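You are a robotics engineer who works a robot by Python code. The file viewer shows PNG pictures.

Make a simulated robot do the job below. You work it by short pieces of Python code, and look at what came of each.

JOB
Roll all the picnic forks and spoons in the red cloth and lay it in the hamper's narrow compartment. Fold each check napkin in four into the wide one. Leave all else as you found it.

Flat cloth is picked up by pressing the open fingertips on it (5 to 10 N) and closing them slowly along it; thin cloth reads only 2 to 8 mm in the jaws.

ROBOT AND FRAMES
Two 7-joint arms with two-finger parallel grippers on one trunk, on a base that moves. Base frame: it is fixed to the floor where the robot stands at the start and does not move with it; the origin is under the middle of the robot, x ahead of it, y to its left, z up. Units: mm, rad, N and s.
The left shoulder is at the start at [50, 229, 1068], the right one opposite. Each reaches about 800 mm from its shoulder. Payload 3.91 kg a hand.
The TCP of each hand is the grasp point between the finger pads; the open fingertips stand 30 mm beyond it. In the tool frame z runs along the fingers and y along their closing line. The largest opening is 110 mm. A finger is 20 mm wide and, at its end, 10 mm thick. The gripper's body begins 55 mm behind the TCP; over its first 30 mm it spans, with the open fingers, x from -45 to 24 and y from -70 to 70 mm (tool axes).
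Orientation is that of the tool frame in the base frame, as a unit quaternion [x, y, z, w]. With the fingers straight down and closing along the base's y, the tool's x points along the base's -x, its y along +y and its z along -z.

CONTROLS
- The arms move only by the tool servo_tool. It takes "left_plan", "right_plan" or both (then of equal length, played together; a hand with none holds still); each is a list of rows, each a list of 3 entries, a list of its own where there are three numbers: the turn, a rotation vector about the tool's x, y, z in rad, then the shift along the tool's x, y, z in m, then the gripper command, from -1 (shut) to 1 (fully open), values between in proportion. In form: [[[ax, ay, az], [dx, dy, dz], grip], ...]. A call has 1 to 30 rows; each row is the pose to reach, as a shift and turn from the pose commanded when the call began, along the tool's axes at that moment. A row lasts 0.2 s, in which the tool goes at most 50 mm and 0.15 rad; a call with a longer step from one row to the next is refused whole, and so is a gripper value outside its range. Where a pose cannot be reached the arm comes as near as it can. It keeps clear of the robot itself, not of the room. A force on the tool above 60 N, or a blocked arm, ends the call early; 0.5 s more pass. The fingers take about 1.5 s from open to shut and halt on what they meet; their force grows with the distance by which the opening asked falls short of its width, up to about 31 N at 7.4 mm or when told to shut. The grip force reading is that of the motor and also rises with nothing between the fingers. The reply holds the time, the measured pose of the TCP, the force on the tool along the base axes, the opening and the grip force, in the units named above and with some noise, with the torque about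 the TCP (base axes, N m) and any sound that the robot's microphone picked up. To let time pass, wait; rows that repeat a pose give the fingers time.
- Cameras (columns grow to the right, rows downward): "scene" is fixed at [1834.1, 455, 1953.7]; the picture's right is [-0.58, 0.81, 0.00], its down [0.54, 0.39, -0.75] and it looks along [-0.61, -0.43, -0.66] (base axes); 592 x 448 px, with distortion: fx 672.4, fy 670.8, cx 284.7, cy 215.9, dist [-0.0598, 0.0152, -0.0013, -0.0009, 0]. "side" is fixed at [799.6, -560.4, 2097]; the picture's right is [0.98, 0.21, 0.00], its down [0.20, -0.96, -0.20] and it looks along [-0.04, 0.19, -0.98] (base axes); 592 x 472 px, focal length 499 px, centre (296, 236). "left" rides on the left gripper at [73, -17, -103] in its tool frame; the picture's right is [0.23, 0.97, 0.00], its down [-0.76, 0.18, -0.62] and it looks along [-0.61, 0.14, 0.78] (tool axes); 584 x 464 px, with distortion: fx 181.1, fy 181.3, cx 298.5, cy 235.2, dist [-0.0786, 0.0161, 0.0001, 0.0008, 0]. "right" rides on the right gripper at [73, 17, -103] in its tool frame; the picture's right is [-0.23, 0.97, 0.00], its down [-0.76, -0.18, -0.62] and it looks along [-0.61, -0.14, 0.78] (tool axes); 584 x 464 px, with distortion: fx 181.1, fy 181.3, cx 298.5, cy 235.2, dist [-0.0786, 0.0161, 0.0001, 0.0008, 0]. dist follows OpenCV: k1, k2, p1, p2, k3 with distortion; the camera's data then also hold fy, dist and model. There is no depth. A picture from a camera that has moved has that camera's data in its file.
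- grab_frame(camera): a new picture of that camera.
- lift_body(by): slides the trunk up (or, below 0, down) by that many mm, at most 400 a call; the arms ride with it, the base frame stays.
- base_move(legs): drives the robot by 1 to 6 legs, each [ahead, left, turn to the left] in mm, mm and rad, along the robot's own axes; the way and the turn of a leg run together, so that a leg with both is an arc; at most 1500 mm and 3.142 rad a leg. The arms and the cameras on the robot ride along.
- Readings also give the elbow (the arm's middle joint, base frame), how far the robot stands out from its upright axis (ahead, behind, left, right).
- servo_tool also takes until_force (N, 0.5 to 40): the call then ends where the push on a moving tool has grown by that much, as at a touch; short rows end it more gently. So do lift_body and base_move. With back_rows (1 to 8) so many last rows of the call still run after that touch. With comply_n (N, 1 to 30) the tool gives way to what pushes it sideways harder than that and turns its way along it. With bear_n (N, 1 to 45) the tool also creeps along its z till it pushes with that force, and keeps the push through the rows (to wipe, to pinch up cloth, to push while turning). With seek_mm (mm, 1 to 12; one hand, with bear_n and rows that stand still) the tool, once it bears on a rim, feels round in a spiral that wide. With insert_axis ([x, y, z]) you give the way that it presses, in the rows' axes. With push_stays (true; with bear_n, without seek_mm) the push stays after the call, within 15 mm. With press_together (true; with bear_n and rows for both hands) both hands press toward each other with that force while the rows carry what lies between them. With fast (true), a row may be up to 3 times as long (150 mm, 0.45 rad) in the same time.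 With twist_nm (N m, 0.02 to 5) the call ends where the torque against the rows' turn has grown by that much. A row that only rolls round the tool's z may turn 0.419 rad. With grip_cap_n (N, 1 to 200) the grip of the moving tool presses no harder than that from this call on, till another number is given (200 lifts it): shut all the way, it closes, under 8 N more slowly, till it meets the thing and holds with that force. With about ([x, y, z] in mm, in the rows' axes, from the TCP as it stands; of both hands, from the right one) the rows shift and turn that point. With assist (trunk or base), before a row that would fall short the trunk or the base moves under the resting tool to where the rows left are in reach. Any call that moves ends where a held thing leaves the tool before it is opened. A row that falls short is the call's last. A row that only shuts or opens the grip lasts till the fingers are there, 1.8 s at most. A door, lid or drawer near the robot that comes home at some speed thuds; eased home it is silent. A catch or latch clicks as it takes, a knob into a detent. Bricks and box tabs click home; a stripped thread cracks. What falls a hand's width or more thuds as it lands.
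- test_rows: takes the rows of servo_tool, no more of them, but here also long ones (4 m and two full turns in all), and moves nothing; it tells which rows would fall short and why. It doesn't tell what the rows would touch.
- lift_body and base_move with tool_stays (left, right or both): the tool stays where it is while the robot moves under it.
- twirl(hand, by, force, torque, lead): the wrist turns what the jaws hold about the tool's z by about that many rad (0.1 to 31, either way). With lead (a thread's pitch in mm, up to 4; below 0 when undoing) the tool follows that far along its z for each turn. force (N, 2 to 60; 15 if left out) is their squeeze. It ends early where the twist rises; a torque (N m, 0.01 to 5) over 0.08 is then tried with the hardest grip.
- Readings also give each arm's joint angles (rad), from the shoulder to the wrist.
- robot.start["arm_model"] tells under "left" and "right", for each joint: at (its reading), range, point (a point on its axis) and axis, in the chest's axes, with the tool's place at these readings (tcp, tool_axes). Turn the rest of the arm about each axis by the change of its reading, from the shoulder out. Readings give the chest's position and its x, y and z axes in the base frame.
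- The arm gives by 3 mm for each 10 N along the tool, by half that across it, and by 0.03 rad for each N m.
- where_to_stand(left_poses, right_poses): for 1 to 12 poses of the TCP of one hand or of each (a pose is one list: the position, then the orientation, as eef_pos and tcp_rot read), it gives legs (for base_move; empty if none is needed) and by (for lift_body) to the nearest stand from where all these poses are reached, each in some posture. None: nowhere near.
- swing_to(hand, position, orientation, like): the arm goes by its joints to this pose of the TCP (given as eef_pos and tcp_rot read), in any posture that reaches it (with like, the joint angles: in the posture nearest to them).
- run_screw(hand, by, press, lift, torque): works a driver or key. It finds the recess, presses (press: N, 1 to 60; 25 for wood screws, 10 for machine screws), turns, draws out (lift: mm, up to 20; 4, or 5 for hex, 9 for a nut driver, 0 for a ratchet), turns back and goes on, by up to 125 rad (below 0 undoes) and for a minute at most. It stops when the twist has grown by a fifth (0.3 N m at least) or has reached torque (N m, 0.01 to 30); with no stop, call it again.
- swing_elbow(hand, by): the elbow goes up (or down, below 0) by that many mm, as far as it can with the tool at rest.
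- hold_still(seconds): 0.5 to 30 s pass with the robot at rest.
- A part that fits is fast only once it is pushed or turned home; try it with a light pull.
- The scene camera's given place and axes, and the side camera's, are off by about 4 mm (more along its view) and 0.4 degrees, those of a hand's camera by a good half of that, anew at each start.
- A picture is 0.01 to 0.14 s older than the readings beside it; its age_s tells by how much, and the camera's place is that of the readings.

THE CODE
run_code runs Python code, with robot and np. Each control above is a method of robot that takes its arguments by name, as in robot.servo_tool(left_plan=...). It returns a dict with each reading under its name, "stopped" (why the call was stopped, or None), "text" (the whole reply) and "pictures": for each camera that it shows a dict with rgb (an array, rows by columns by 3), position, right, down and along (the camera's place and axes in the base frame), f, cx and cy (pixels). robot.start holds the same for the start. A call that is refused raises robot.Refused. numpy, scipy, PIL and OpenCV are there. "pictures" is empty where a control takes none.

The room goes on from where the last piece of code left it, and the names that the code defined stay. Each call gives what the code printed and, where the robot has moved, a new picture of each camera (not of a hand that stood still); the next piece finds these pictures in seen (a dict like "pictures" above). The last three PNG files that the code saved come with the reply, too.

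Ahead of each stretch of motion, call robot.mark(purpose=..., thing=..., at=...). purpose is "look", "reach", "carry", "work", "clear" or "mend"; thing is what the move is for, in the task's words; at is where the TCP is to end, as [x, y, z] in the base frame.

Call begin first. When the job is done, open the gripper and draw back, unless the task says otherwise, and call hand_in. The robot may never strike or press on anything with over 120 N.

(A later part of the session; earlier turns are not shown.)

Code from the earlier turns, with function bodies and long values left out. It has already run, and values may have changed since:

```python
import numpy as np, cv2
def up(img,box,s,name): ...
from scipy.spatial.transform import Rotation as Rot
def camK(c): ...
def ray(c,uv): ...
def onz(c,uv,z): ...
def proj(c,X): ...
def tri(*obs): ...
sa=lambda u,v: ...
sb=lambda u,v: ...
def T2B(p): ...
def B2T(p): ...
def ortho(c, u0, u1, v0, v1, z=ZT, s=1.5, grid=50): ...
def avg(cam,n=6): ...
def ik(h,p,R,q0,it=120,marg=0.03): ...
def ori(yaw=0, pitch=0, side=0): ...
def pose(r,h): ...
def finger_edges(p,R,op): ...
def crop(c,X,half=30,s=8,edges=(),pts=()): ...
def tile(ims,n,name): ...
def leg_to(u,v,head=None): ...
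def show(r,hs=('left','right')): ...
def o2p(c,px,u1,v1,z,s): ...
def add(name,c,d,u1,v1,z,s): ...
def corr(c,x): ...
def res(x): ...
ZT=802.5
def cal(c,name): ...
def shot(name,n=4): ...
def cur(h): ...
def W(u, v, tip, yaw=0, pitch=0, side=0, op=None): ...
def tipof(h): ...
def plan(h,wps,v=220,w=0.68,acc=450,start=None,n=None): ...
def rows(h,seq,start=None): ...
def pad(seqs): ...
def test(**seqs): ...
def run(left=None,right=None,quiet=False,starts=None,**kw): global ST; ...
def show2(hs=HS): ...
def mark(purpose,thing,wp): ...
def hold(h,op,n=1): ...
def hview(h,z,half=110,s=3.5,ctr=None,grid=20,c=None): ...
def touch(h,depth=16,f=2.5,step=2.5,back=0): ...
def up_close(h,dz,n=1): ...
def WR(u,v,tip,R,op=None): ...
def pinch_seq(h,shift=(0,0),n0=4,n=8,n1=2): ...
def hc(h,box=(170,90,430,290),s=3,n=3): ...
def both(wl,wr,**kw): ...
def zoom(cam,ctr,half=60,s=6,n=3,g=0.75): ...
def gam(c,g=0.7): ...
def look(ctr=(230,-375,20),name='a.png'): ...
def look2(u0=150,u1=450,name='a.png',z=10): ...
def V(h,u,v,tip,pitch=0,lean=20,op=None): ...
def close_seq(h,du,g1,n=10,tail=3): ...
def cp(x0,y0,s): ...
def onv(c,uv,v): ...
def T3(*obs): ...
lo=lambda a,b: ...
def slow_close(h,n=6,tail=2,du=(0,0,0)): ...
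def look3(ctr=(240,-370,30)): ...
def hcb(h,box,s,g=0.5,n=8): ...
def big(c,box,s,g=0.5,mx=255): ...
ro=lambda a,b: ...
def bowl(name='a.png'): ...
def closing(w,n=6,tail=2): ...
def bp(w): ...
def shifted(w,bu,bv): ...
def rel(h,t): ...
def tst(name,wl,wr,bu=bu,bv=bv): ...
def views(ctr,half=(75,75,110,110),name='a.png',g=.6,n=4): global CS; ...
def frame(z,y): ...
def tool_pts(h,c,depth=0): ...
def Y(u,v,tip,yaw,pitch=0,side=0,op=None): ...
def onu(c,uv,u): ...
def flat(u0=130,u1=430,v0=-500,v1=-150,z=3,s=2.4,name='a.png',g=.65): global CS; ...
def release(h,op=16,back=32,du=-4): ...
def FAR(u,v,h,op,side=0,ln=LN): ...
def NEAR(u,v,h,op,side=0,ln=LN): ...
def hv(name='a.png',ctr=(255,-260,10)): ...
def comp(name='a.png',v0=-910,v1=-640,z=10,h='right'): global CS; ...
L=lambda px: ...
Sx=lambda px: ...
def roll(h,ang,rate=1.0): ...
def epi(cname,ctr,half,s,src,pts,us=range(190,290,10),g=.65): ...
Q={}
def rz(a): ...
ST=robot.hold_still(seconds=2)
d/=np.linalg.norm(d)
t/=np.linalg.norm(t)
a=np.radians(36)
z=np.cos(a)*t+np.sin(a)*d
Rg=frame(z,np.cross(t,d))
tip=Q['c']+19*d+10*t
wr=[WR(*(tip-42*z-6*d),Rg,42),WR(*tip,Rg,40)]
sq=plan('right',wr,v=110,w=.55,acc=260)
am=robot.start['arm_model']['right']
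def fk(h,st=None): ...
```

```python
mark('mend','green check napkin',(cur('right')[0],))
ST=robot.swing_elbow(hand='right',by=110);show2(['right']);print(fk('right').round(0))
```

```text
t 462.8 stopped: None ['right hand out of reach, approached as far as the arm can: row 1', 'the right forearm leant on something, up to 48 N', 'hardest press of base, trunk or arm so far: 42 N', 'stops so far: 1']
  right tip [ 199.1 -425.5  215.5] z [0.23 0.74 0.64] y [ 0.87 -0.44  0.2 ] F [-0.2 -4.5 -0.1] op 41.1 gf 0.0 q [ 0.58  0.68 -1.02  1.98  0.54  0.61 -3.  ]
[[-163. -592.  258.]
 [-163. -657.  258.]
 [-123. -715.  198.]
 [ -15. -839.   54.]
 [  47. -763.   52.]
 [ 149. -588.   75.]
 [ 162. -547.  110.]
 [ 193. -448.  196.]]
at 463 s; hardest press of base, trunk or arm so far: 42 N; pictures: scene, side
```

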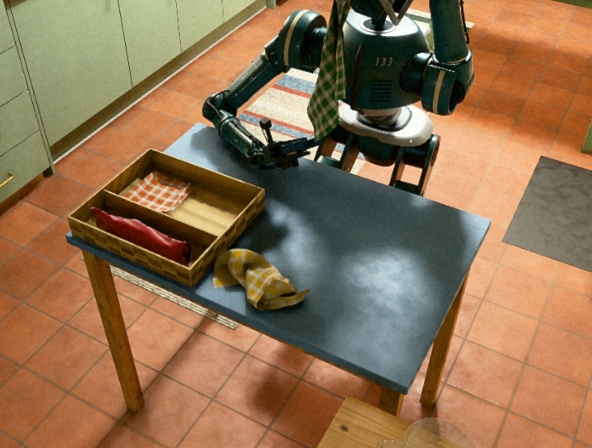

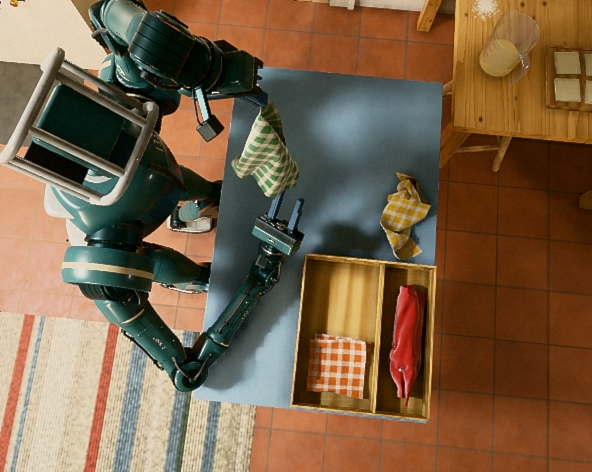

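```python
mark('mend','green check napkin',(cur('right')[0]+[0,0,70],))
ST=robot.lift_body(by=70);show2(['right','left']);print(fk('right').round(0));print(ST['text'][-600:])
views((205,-402,315),(30,36,60,60),'a.png',g=.6)
```

```text
t 464.2 stopped: None ['the right forearm leant on something, up to 19 N', 'hardest press of base, trunk or arm so far: 42 N', 'stops so far: 1']
  right tip [ 200.5 -427.   284.1] z [0.23 0.74 0.64] y [ 0.88 -0.44  0.2 ] F [ 0.3 -4.5 -0.1] op 41.1 gf 0.1 q [ 0.58  0.68 -1.01  1.98  0.53  0.61 -2.99]
  left tip [ 153.1 -378.4  643.7] z [ 0.46  0.17 -0.87] y [-0.89  0.05 -0.46] F [ 0.4 -0.2  0.1] op 1.8 gf 30.8 q [ 2.96 -0.14 -2.27  0.64 -0.59  2.01 -1.04]
[[-162. -593.  328.]
 [-162. -657.  328.]
 [-122. -716.  267.]
 [ -15. -839.  123.]
 [  47. -763.  121.]
 [ 150. -589.  144.]
 [ 162. -548.  179.]
 [ 193. -449.  265.]]
766, -0.481]
right_force: [0.8, -4.4, -0.1]
right_torque: [-0.36, -0.1, 0.18]
right_opening: 41.1
right_grip_force: 0.1
right_joint angles: [0.579, 0.681, -1.014, 1.981, 0.531, 0.613, -2.99]
right_elbow: [561.9, -692.0, 925.9]
the right forearm leant on something, up to 19 N
trunk travel left (down, up): [-350.0, 153.0]
robot x, y, heading: [317.5, -304.3, 0.112]
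stands out: [450.0, 300.0, 300.0, 480.0]
chest position: [320.9, -305.1, 1130.2]
chest axes: [[0.994, 0.1097, -0.0001], [-0.1097, 0.994, 0.0002], [0.0001, -0.0002, 1.0]]
hardest press of base, trunk or arm so far: 42 N
stops so far: 1
at 465 s; hardest press of base, trunk or arm so far: 42 N; pictures: scene, right, left, side, a.png
```

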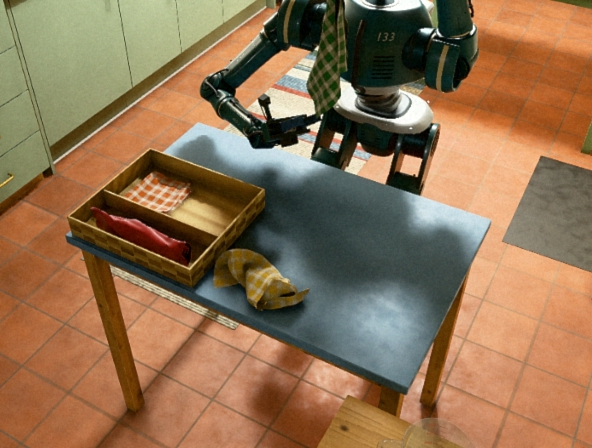

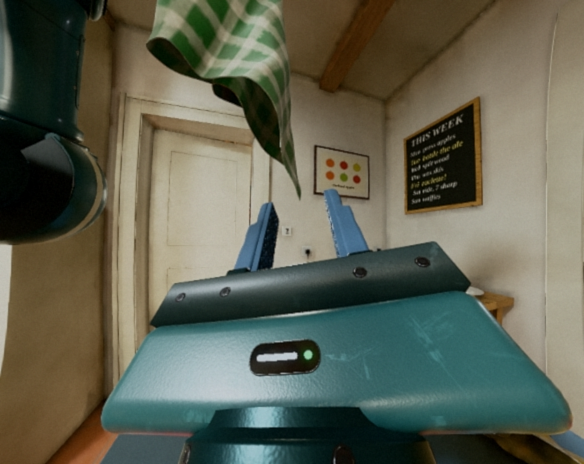

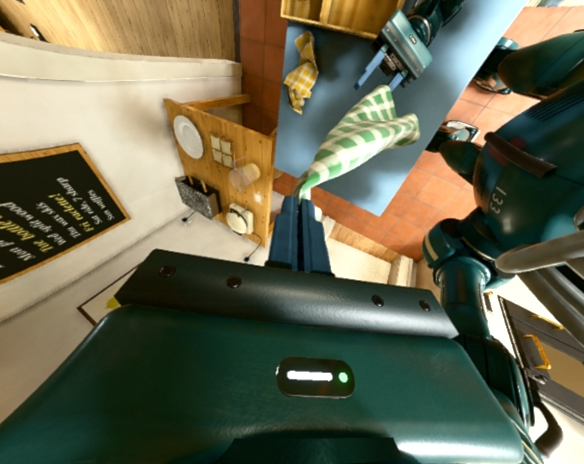

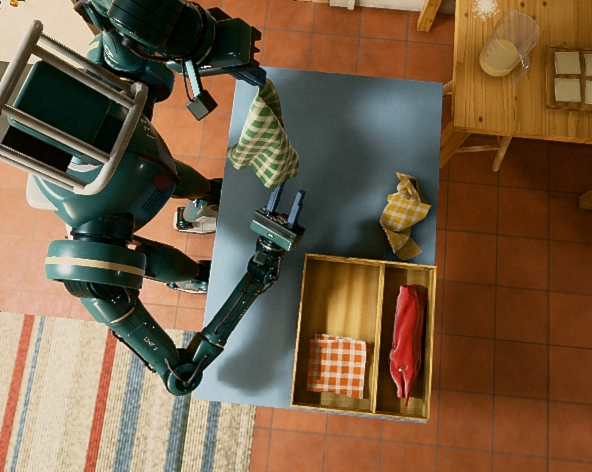

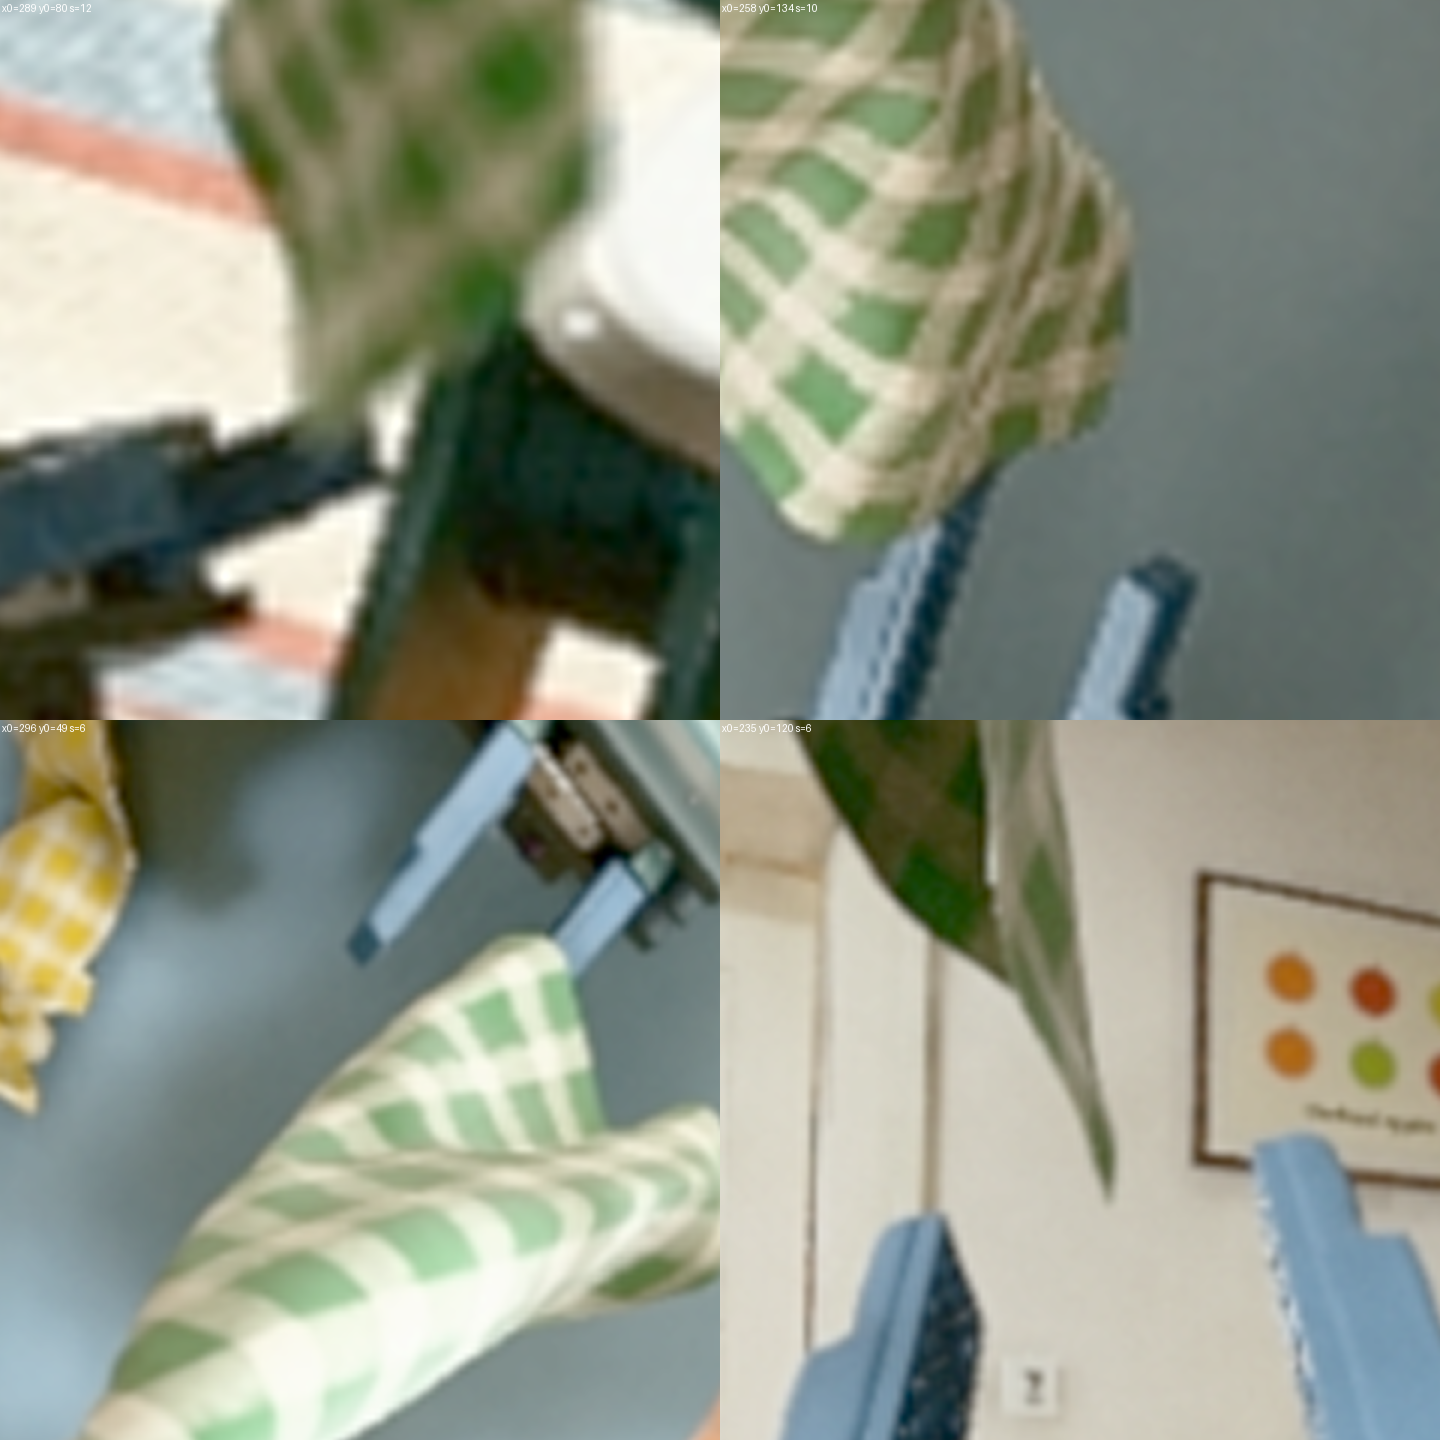

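```python
tip2=tip+[0,0,70]
wr=[WR(*tip2,Rg,38)]
sq=plan('right',wr,v=90,w=.55,acc=240)
mark('reach','green check napkin',wr[-1])
run(right=sq);print(fk('right').round(0)[3:6])
views((205,-402,315),(30,36,60,60),'a.png',g=.6,n=2)
```

```text
t 466.6 stopped: None ["right joints allow a turn about the tool's z of: [6.283, -1.222]", 'hardest press of base, trunk or arm so far: 42 N', 'stops so far: 1']
  right tip [ 207.6 -397.8  314.8] z [0.23 0.74 0.64] y [ 0.88 -0.44  0.2 ] F [ 0.1 -4.4 -0.2] op 38.0 gf 0.0 q [ 0.56  0.54 -0.9   1.99  0.36  0.45 -2.84]
[[  -5. -802.  101.]
 [  57. -728.  116.]
 [ 158. -560.  175.]]
at 467 s; hardest press of base, trunk or arm so far: 42 N; pictures: scene, right, side, a.png
```

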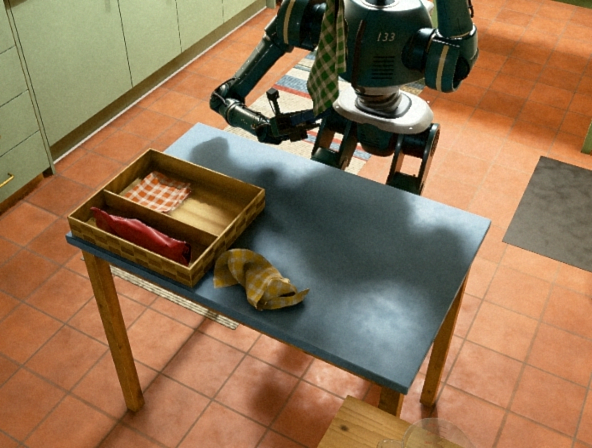

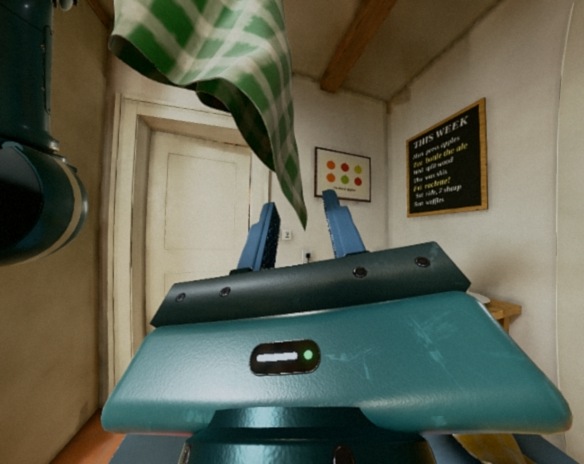

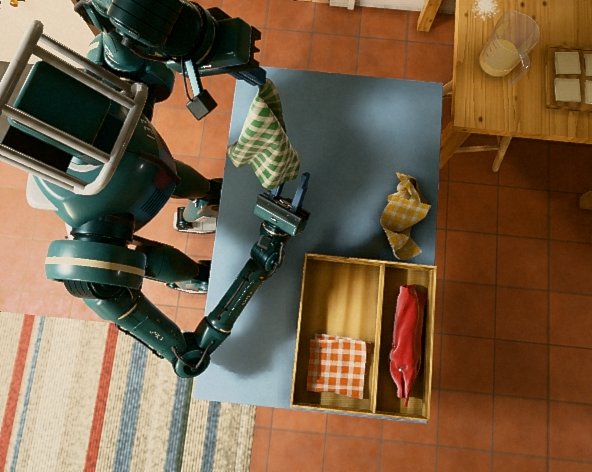

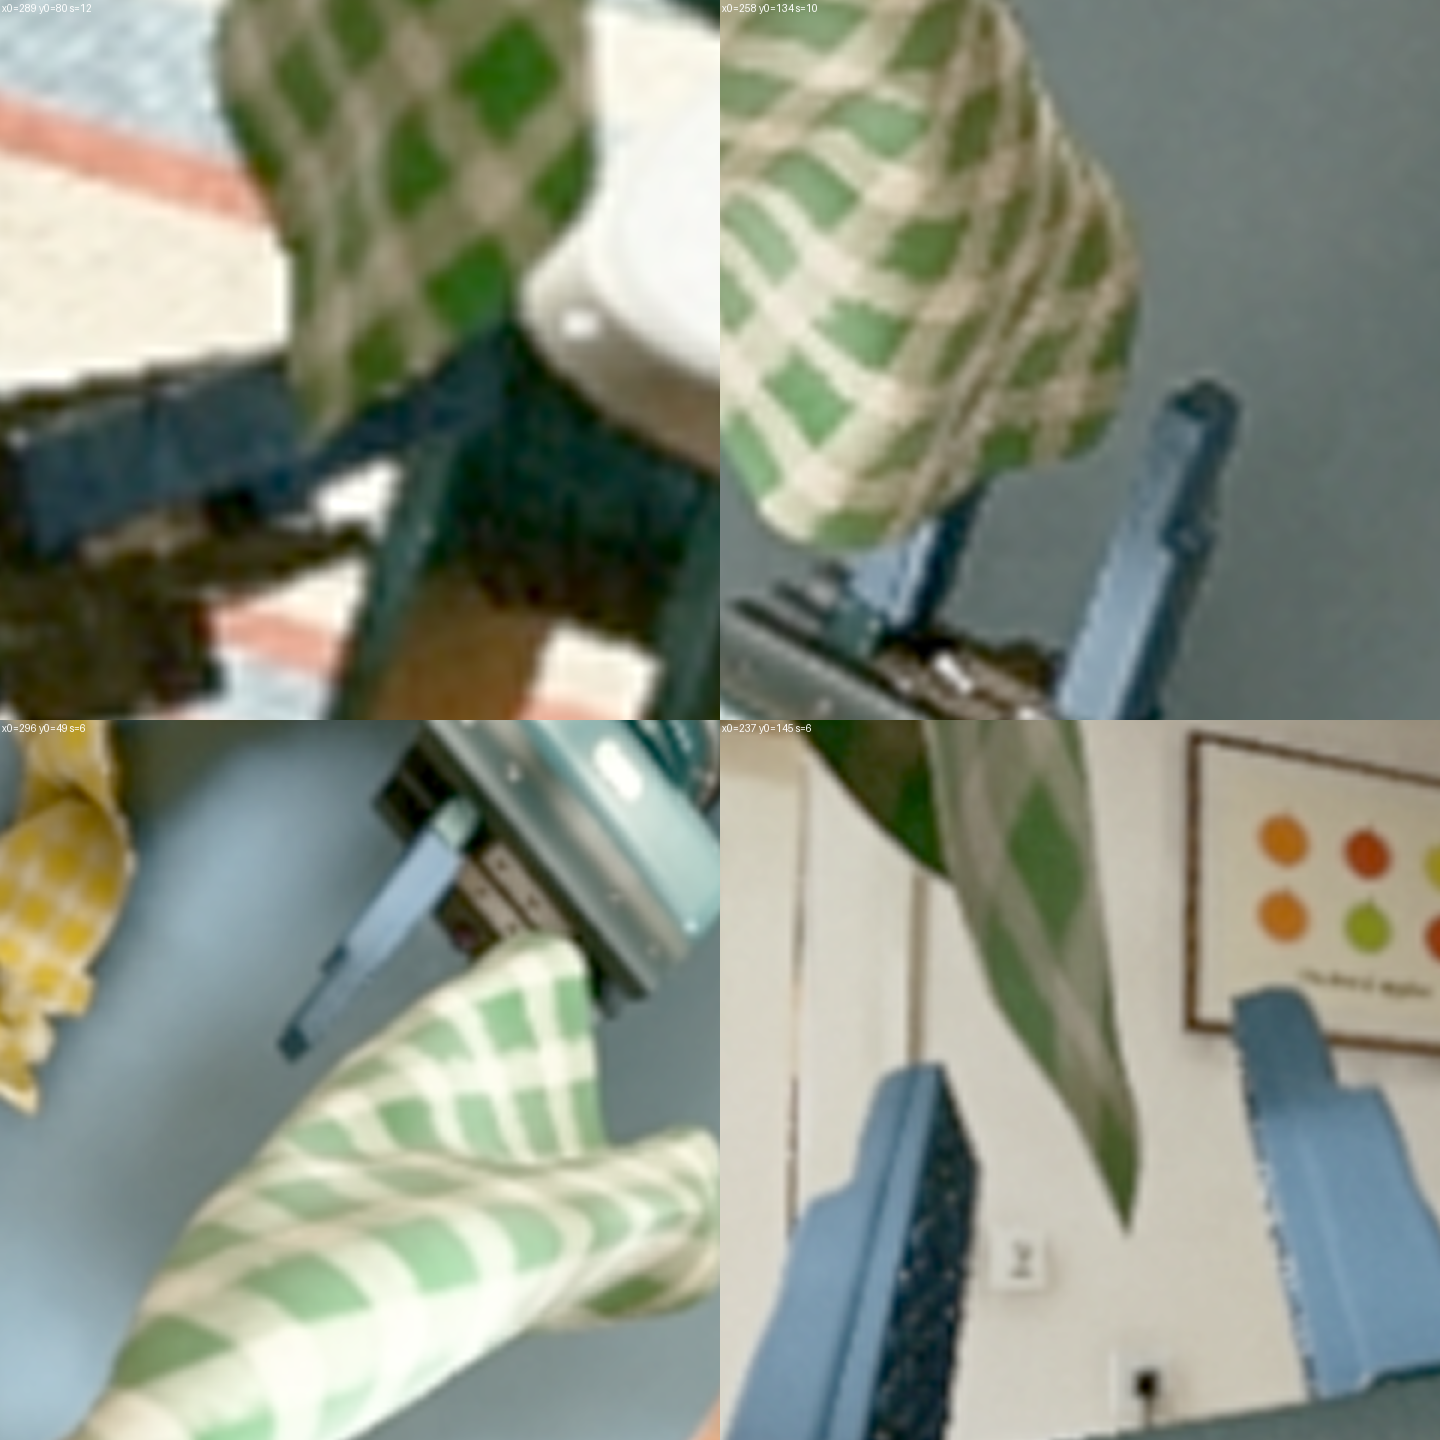

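```python
w=WR(*tip2,Rg,38)
mark('reach','green check napkin',w)
run(right=closing(w,4,3))
views((205,-402,315),(30,36,60,60),'a.png',g=.6,n=2)
```

```text
t 468.7 stopped: None ["right joints allow a turn about the tool's z of: [6.283, -1.222]", 'hardest press of base, trunk or arm so far: 42 N', 'stops so far: 1']
  right tip [ 208.3 -398.3  314.9] z [0.24 0.74 0.63] y [ 0.87 -0.45  0.19] F [ 0.2 -4.4 -0.3] op 1.8 gf 31.7 q [ 0.54  0.53 -0.88  1.99  0.33  0.43 -2.82]
at 469 s; hardest press of base, trunk or arm so far: 42 N; pictures: scene, right, side, a.png
```

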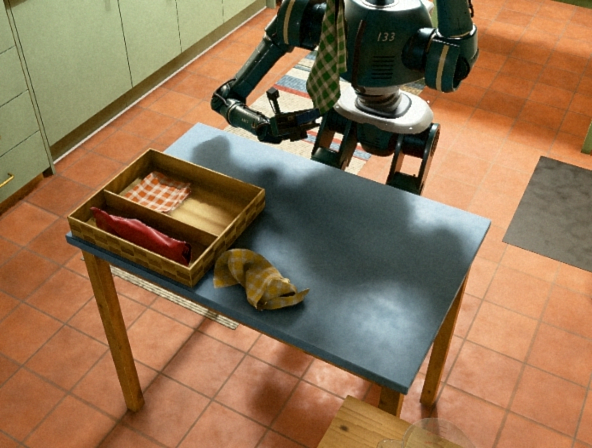

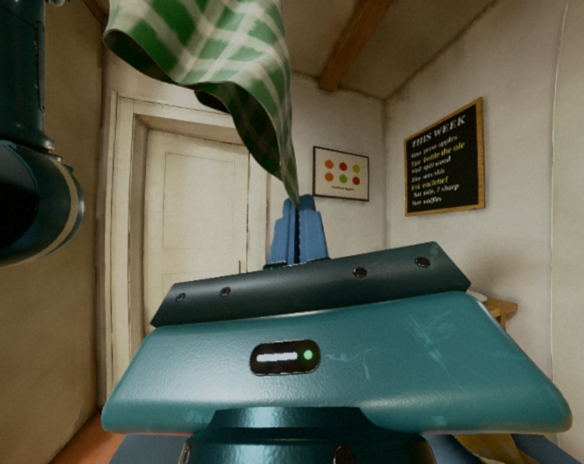

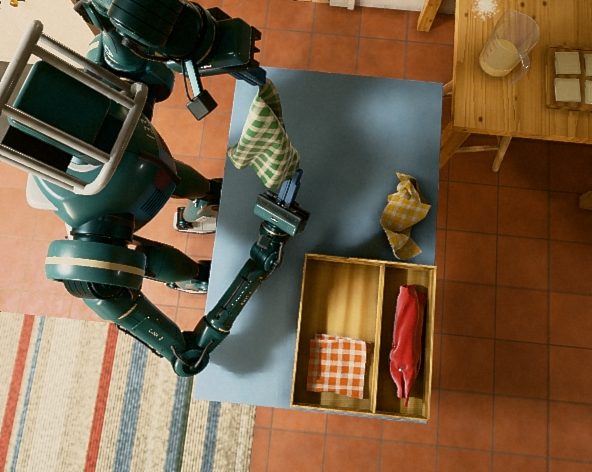

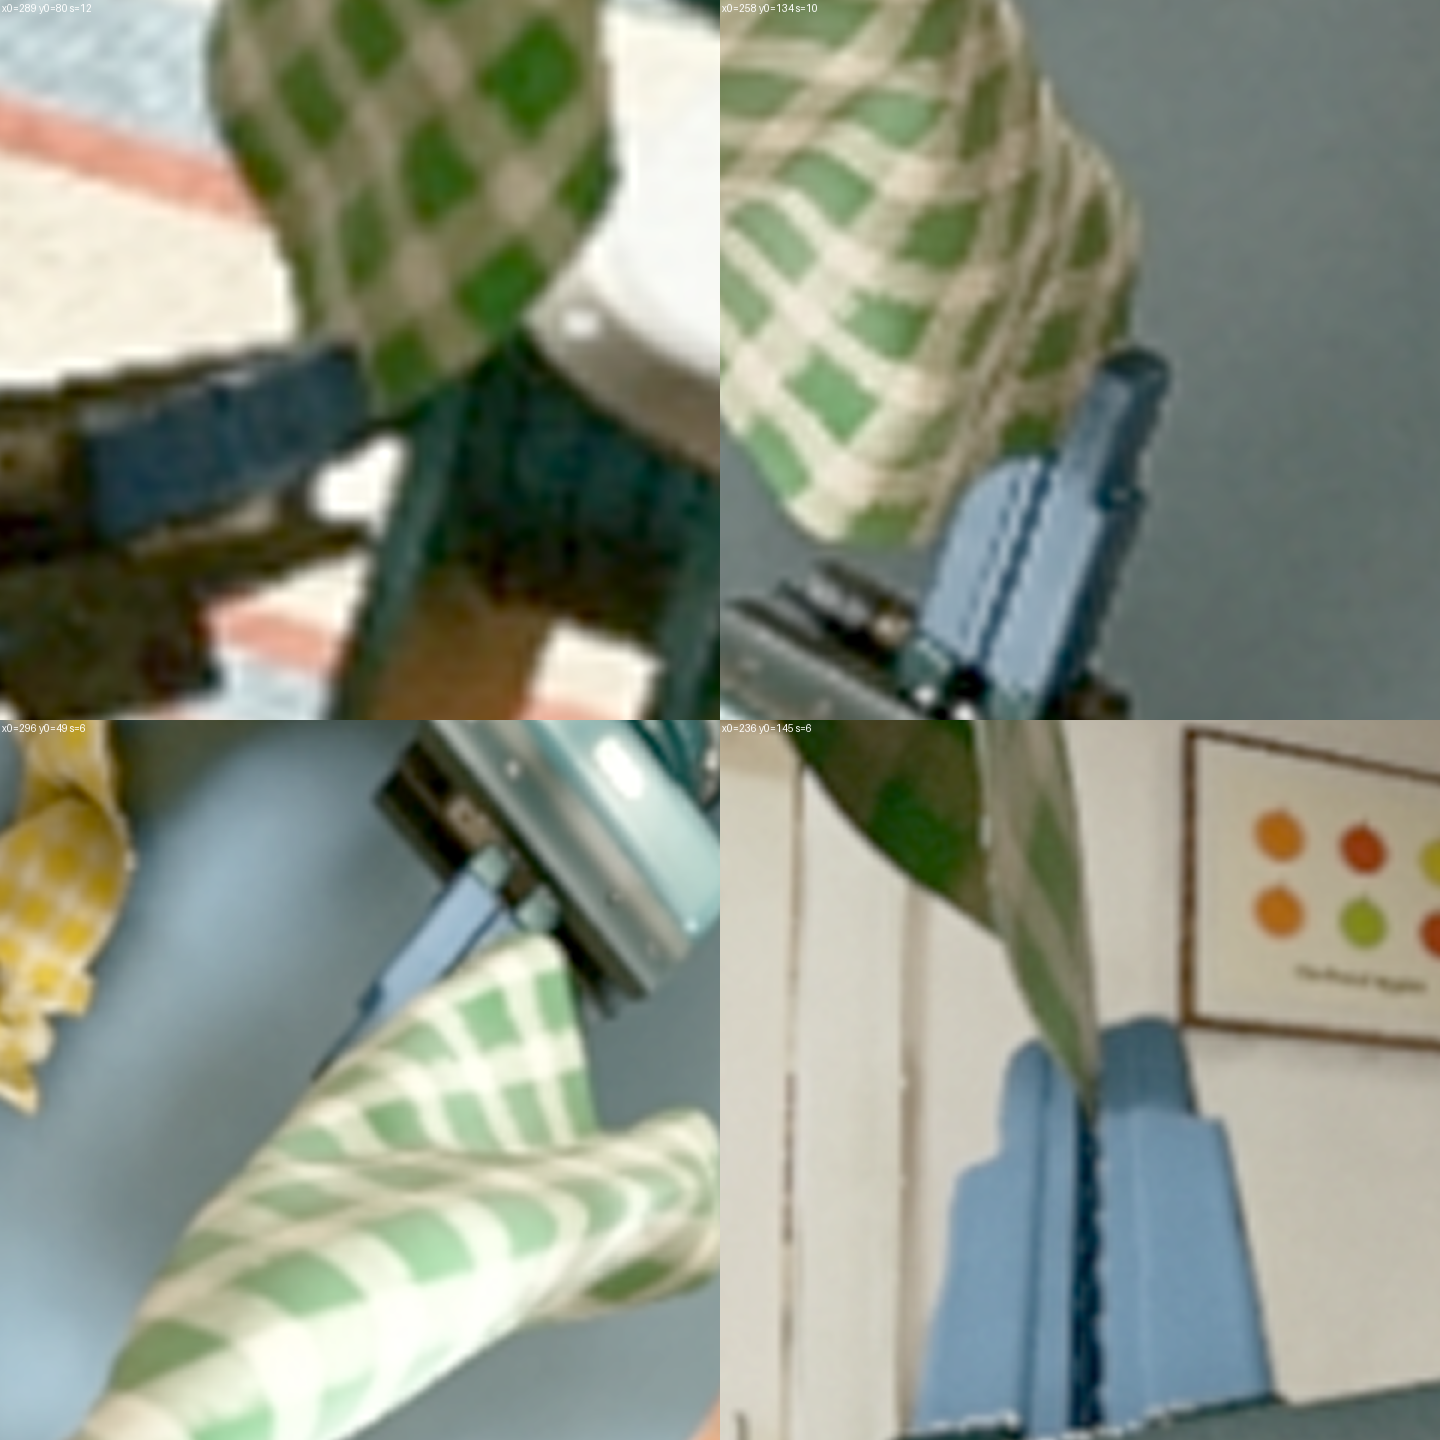

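```python
def tips(seq): return np.array([p+30*R[:,2]-[0,0,ZT] for p,R,g in seq])
wr=[V('right',210,-450,370,8,92,0),V('right',212,-478,425,4,55,0),V('right',215,-470,455,0,28,0),V('right',215,-450,460,0,10,0)]
wl=[V('left',175,-255,575,20,18,0),V('left',200,-175,430,10,48,0),V('left',212,-225,265,0,72,0),V('left',215,-325,185,0,82,0)]
sq=both(wl,wr,v=190,w=.62,acc=300)
tl,tr=tips(sq['left']),tips(sq['right']);print(np.linalg.norm(tl-tr,axis=1).round(0));print(np.c_[tl,tr].round(0)[::2])
test(**sq)
```

```text
[330. 321. 310. 299. 292. 286. 284. 286. 291. 297. 299. 299. 300. 303.
 308. 312. 310. 306. 303. 302.]
[[ 155. -369.  641.  208. -401.  317.]
 [ 162. -320.  621.  209. -417.  331.]
 [ 173. -264.  584.  209. -434.  349.]
 [ 184. -220.  535.  210. -449.  368.]
 [ 194. -185.  476.  211. -463.  389.]
 [ 202. -176.  408.  211. -475.  411.]
 [ 208. -192.  339.  212. -478.  430.]
 [ 212. -220.  274.  214. -474.  448.]
 [ 214. -267.  220.  215. -467.  457.]
 [ 215. -316.  190.  215. -453.  460.]]
20 rows: every row is in reach
at 469 s; hardest press of base, trunk or arm so far: 42 N; pictures: scene, side
```

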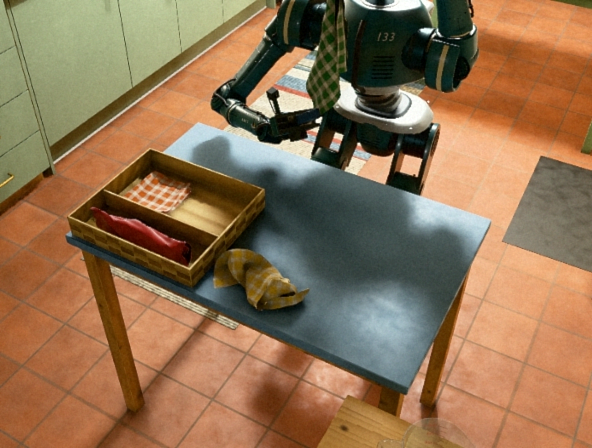

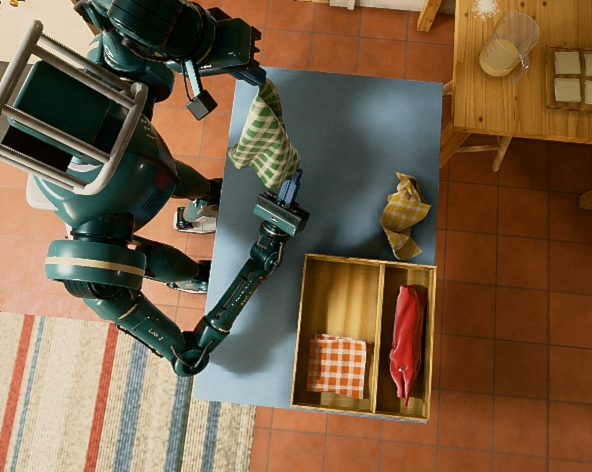

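```python
mark('work','green check napkin',wr[-1])
run(**sq);print(fk('right').round(0)[3:6],fk('left').round(0)[3:6])
views((215,-400,300),(90,90,200,200),'a.png',g=.6,n=2)
```

```text
t 473.3 stopped: None ["left joints allow a turn about the tool's z of: [1.92, -5.236]", "right joints allow a turn about the tool's z of: [4.014, -2.443]", 'hardest press of base, trunk or arm so far: 42 N', 'stops so far: 1']
  left tip [ 214.5 -324.8  184.8] z [ 0.01 -0.99 -0.14] y [-1.   -0.01  0.  ] F [ 0.1 -0.3  1.9] op 1.8 gf 30.8 q [ 1.64  1.09 -2.02  1.84  0.1   0.82 -1.97]
  right tip [ 215.  -449.6  460.1] z [-0.    0.17 -0.98] y [ 1. -0. -0.] F [-0.  -0.3 -0.3] op 1.8 gf 31.7 q [ 2.56  0.16 -2.04  1.09 -0.49  1.71 -0.72]
[[  14. -690.  580.]
 [  82. -632.  622.]
 [ 215. -488.  677.]] [[  -3.   68.  328.]
 [  75.   22.  291.]
 [ 214. -107.  215.]]
at 474 s; hardest press of base, trunk or arm so far: 42 N; pictures: scene, right, left, side, a.png
```

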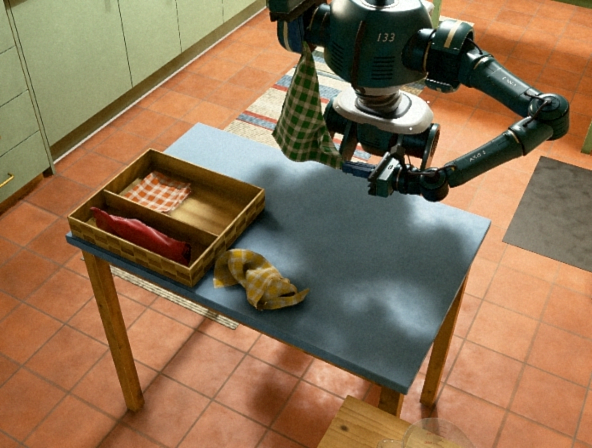

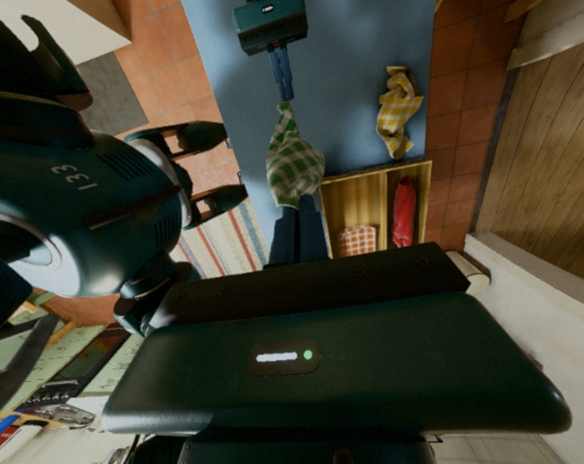

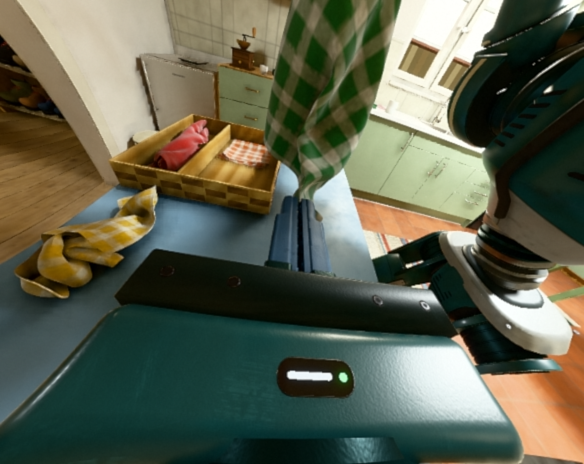

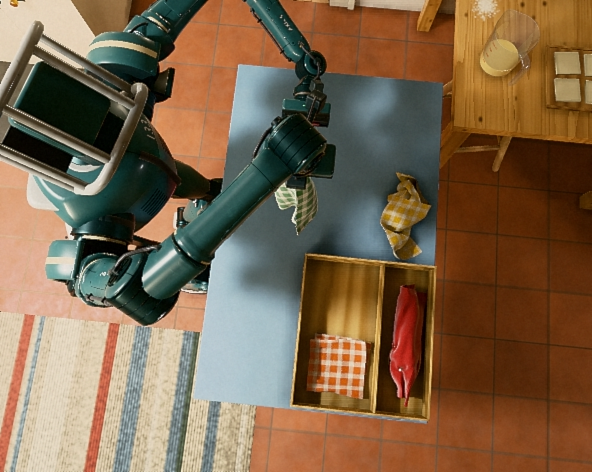

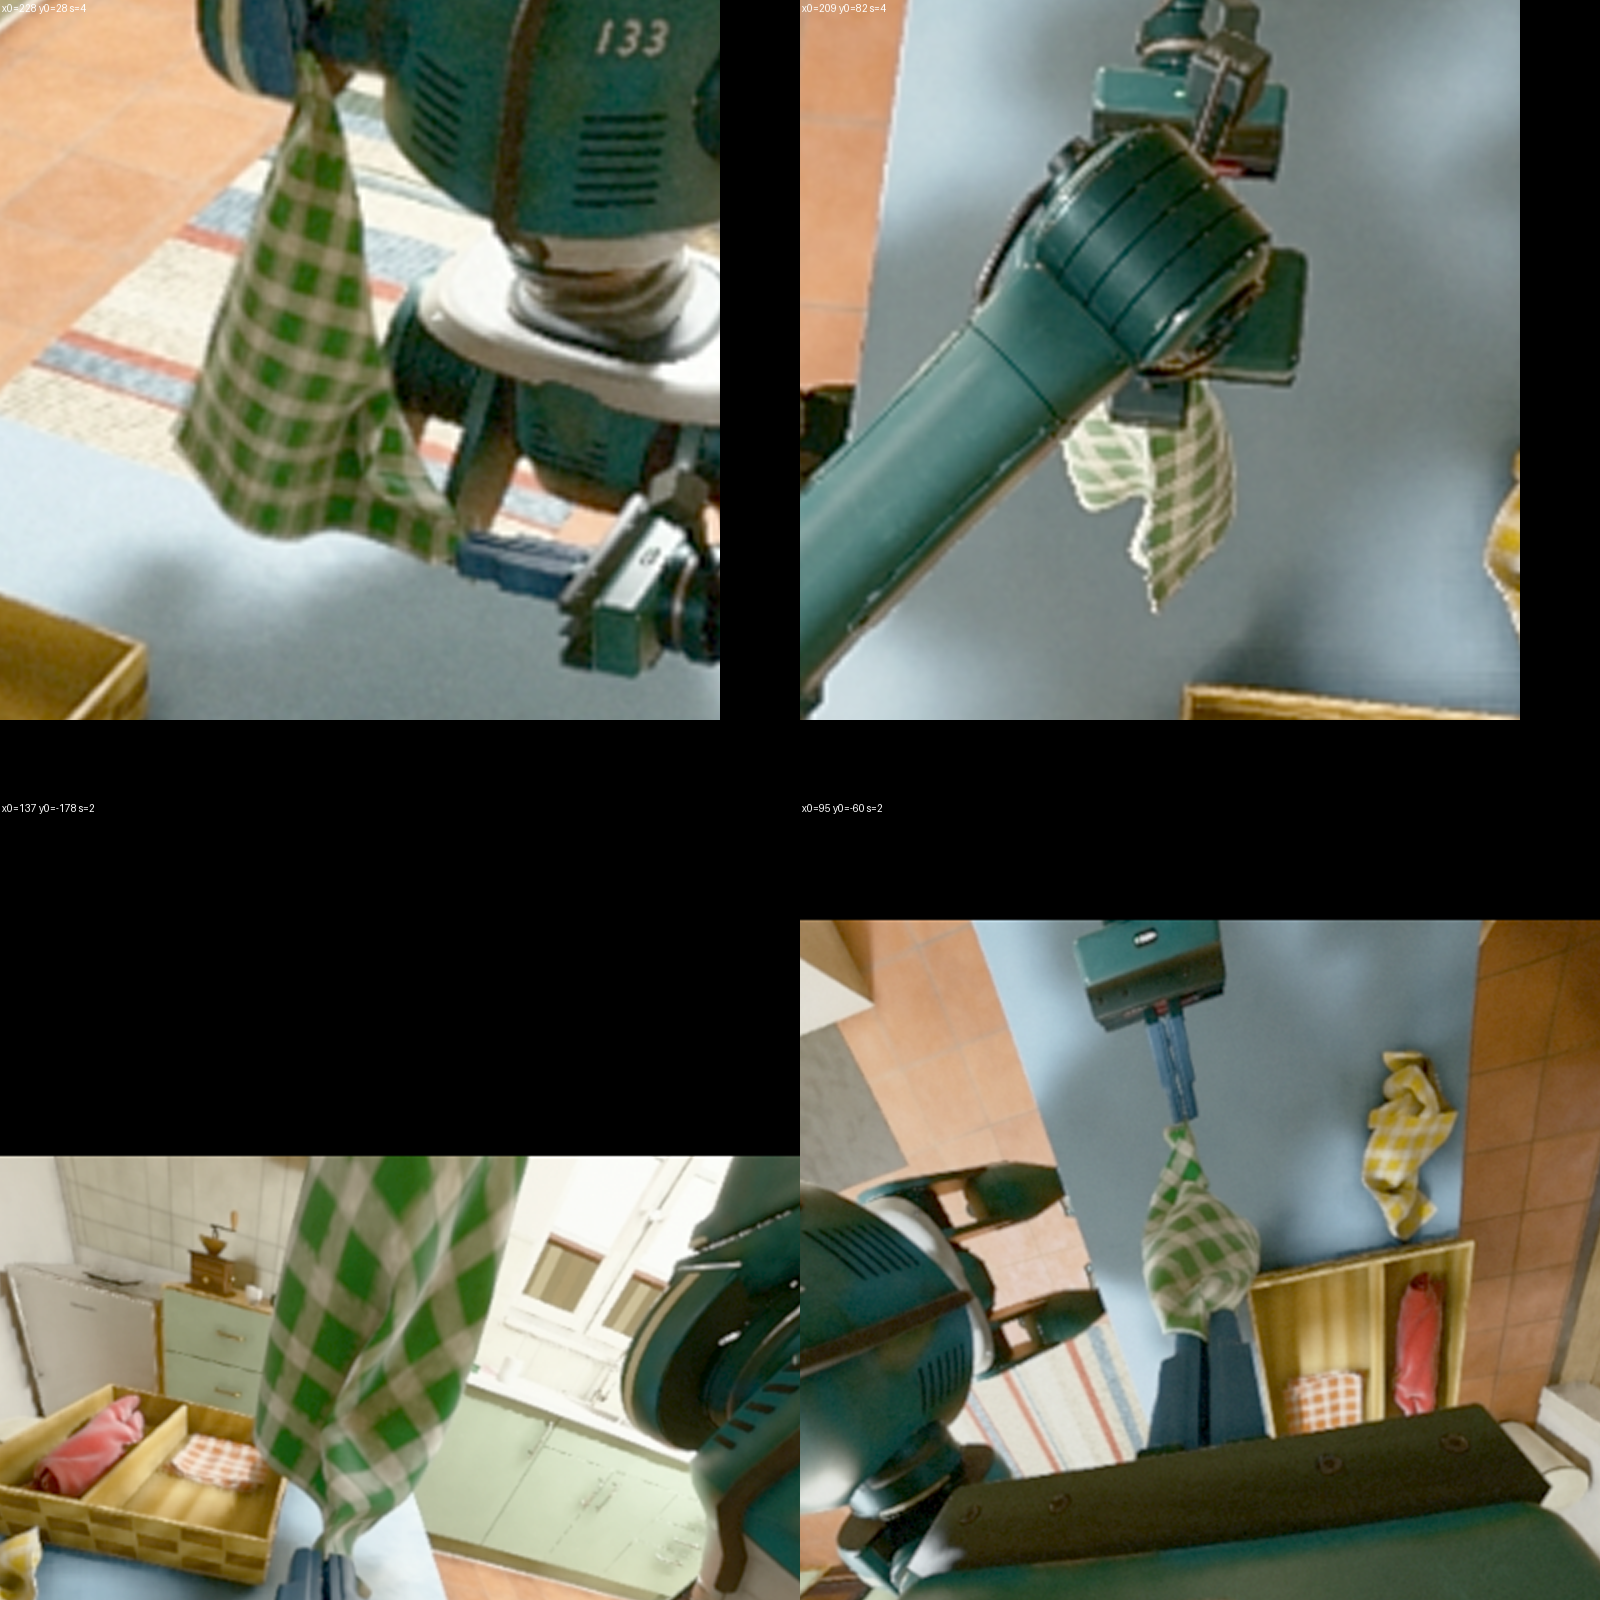

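```python
p,R=cur('left')
a=[(p,R,14.),(p,R,28.)]
wl=[V('left',215,-300,215,0,85,44)]
sq=a+plan('left',wl,v=110,acc=260,start=a[-1])
mark('clear','green check napkin',wl[-1])
run(left=sq)
ST=robot.hold_still(seconds=2.5)
views((215,-440,280),(80,70,200,90),'a.png',g=.6,n=2)
```

```text
t 476.3 stopped: None ["left joints allow a turn about the tool's z of: [1.222, -5.236]", 'hardest press of base, trunk or arm so far: 42 N', 'stops so far: 1']
  left tip [ 215.1 -299.2  215.7] z [-0.   -1.   -0.09] y [-1.  0. -0.] F [ 0.5 -0.3  2. ] op 45.0 gf 0.0 q [ 1.67  1.16 -1.99  1.82  0.1   0.92 -1.92]
at 479 s; hardest press of base, trunk or arm so far: 42 N; pictures: scene, left, side, a.png
```

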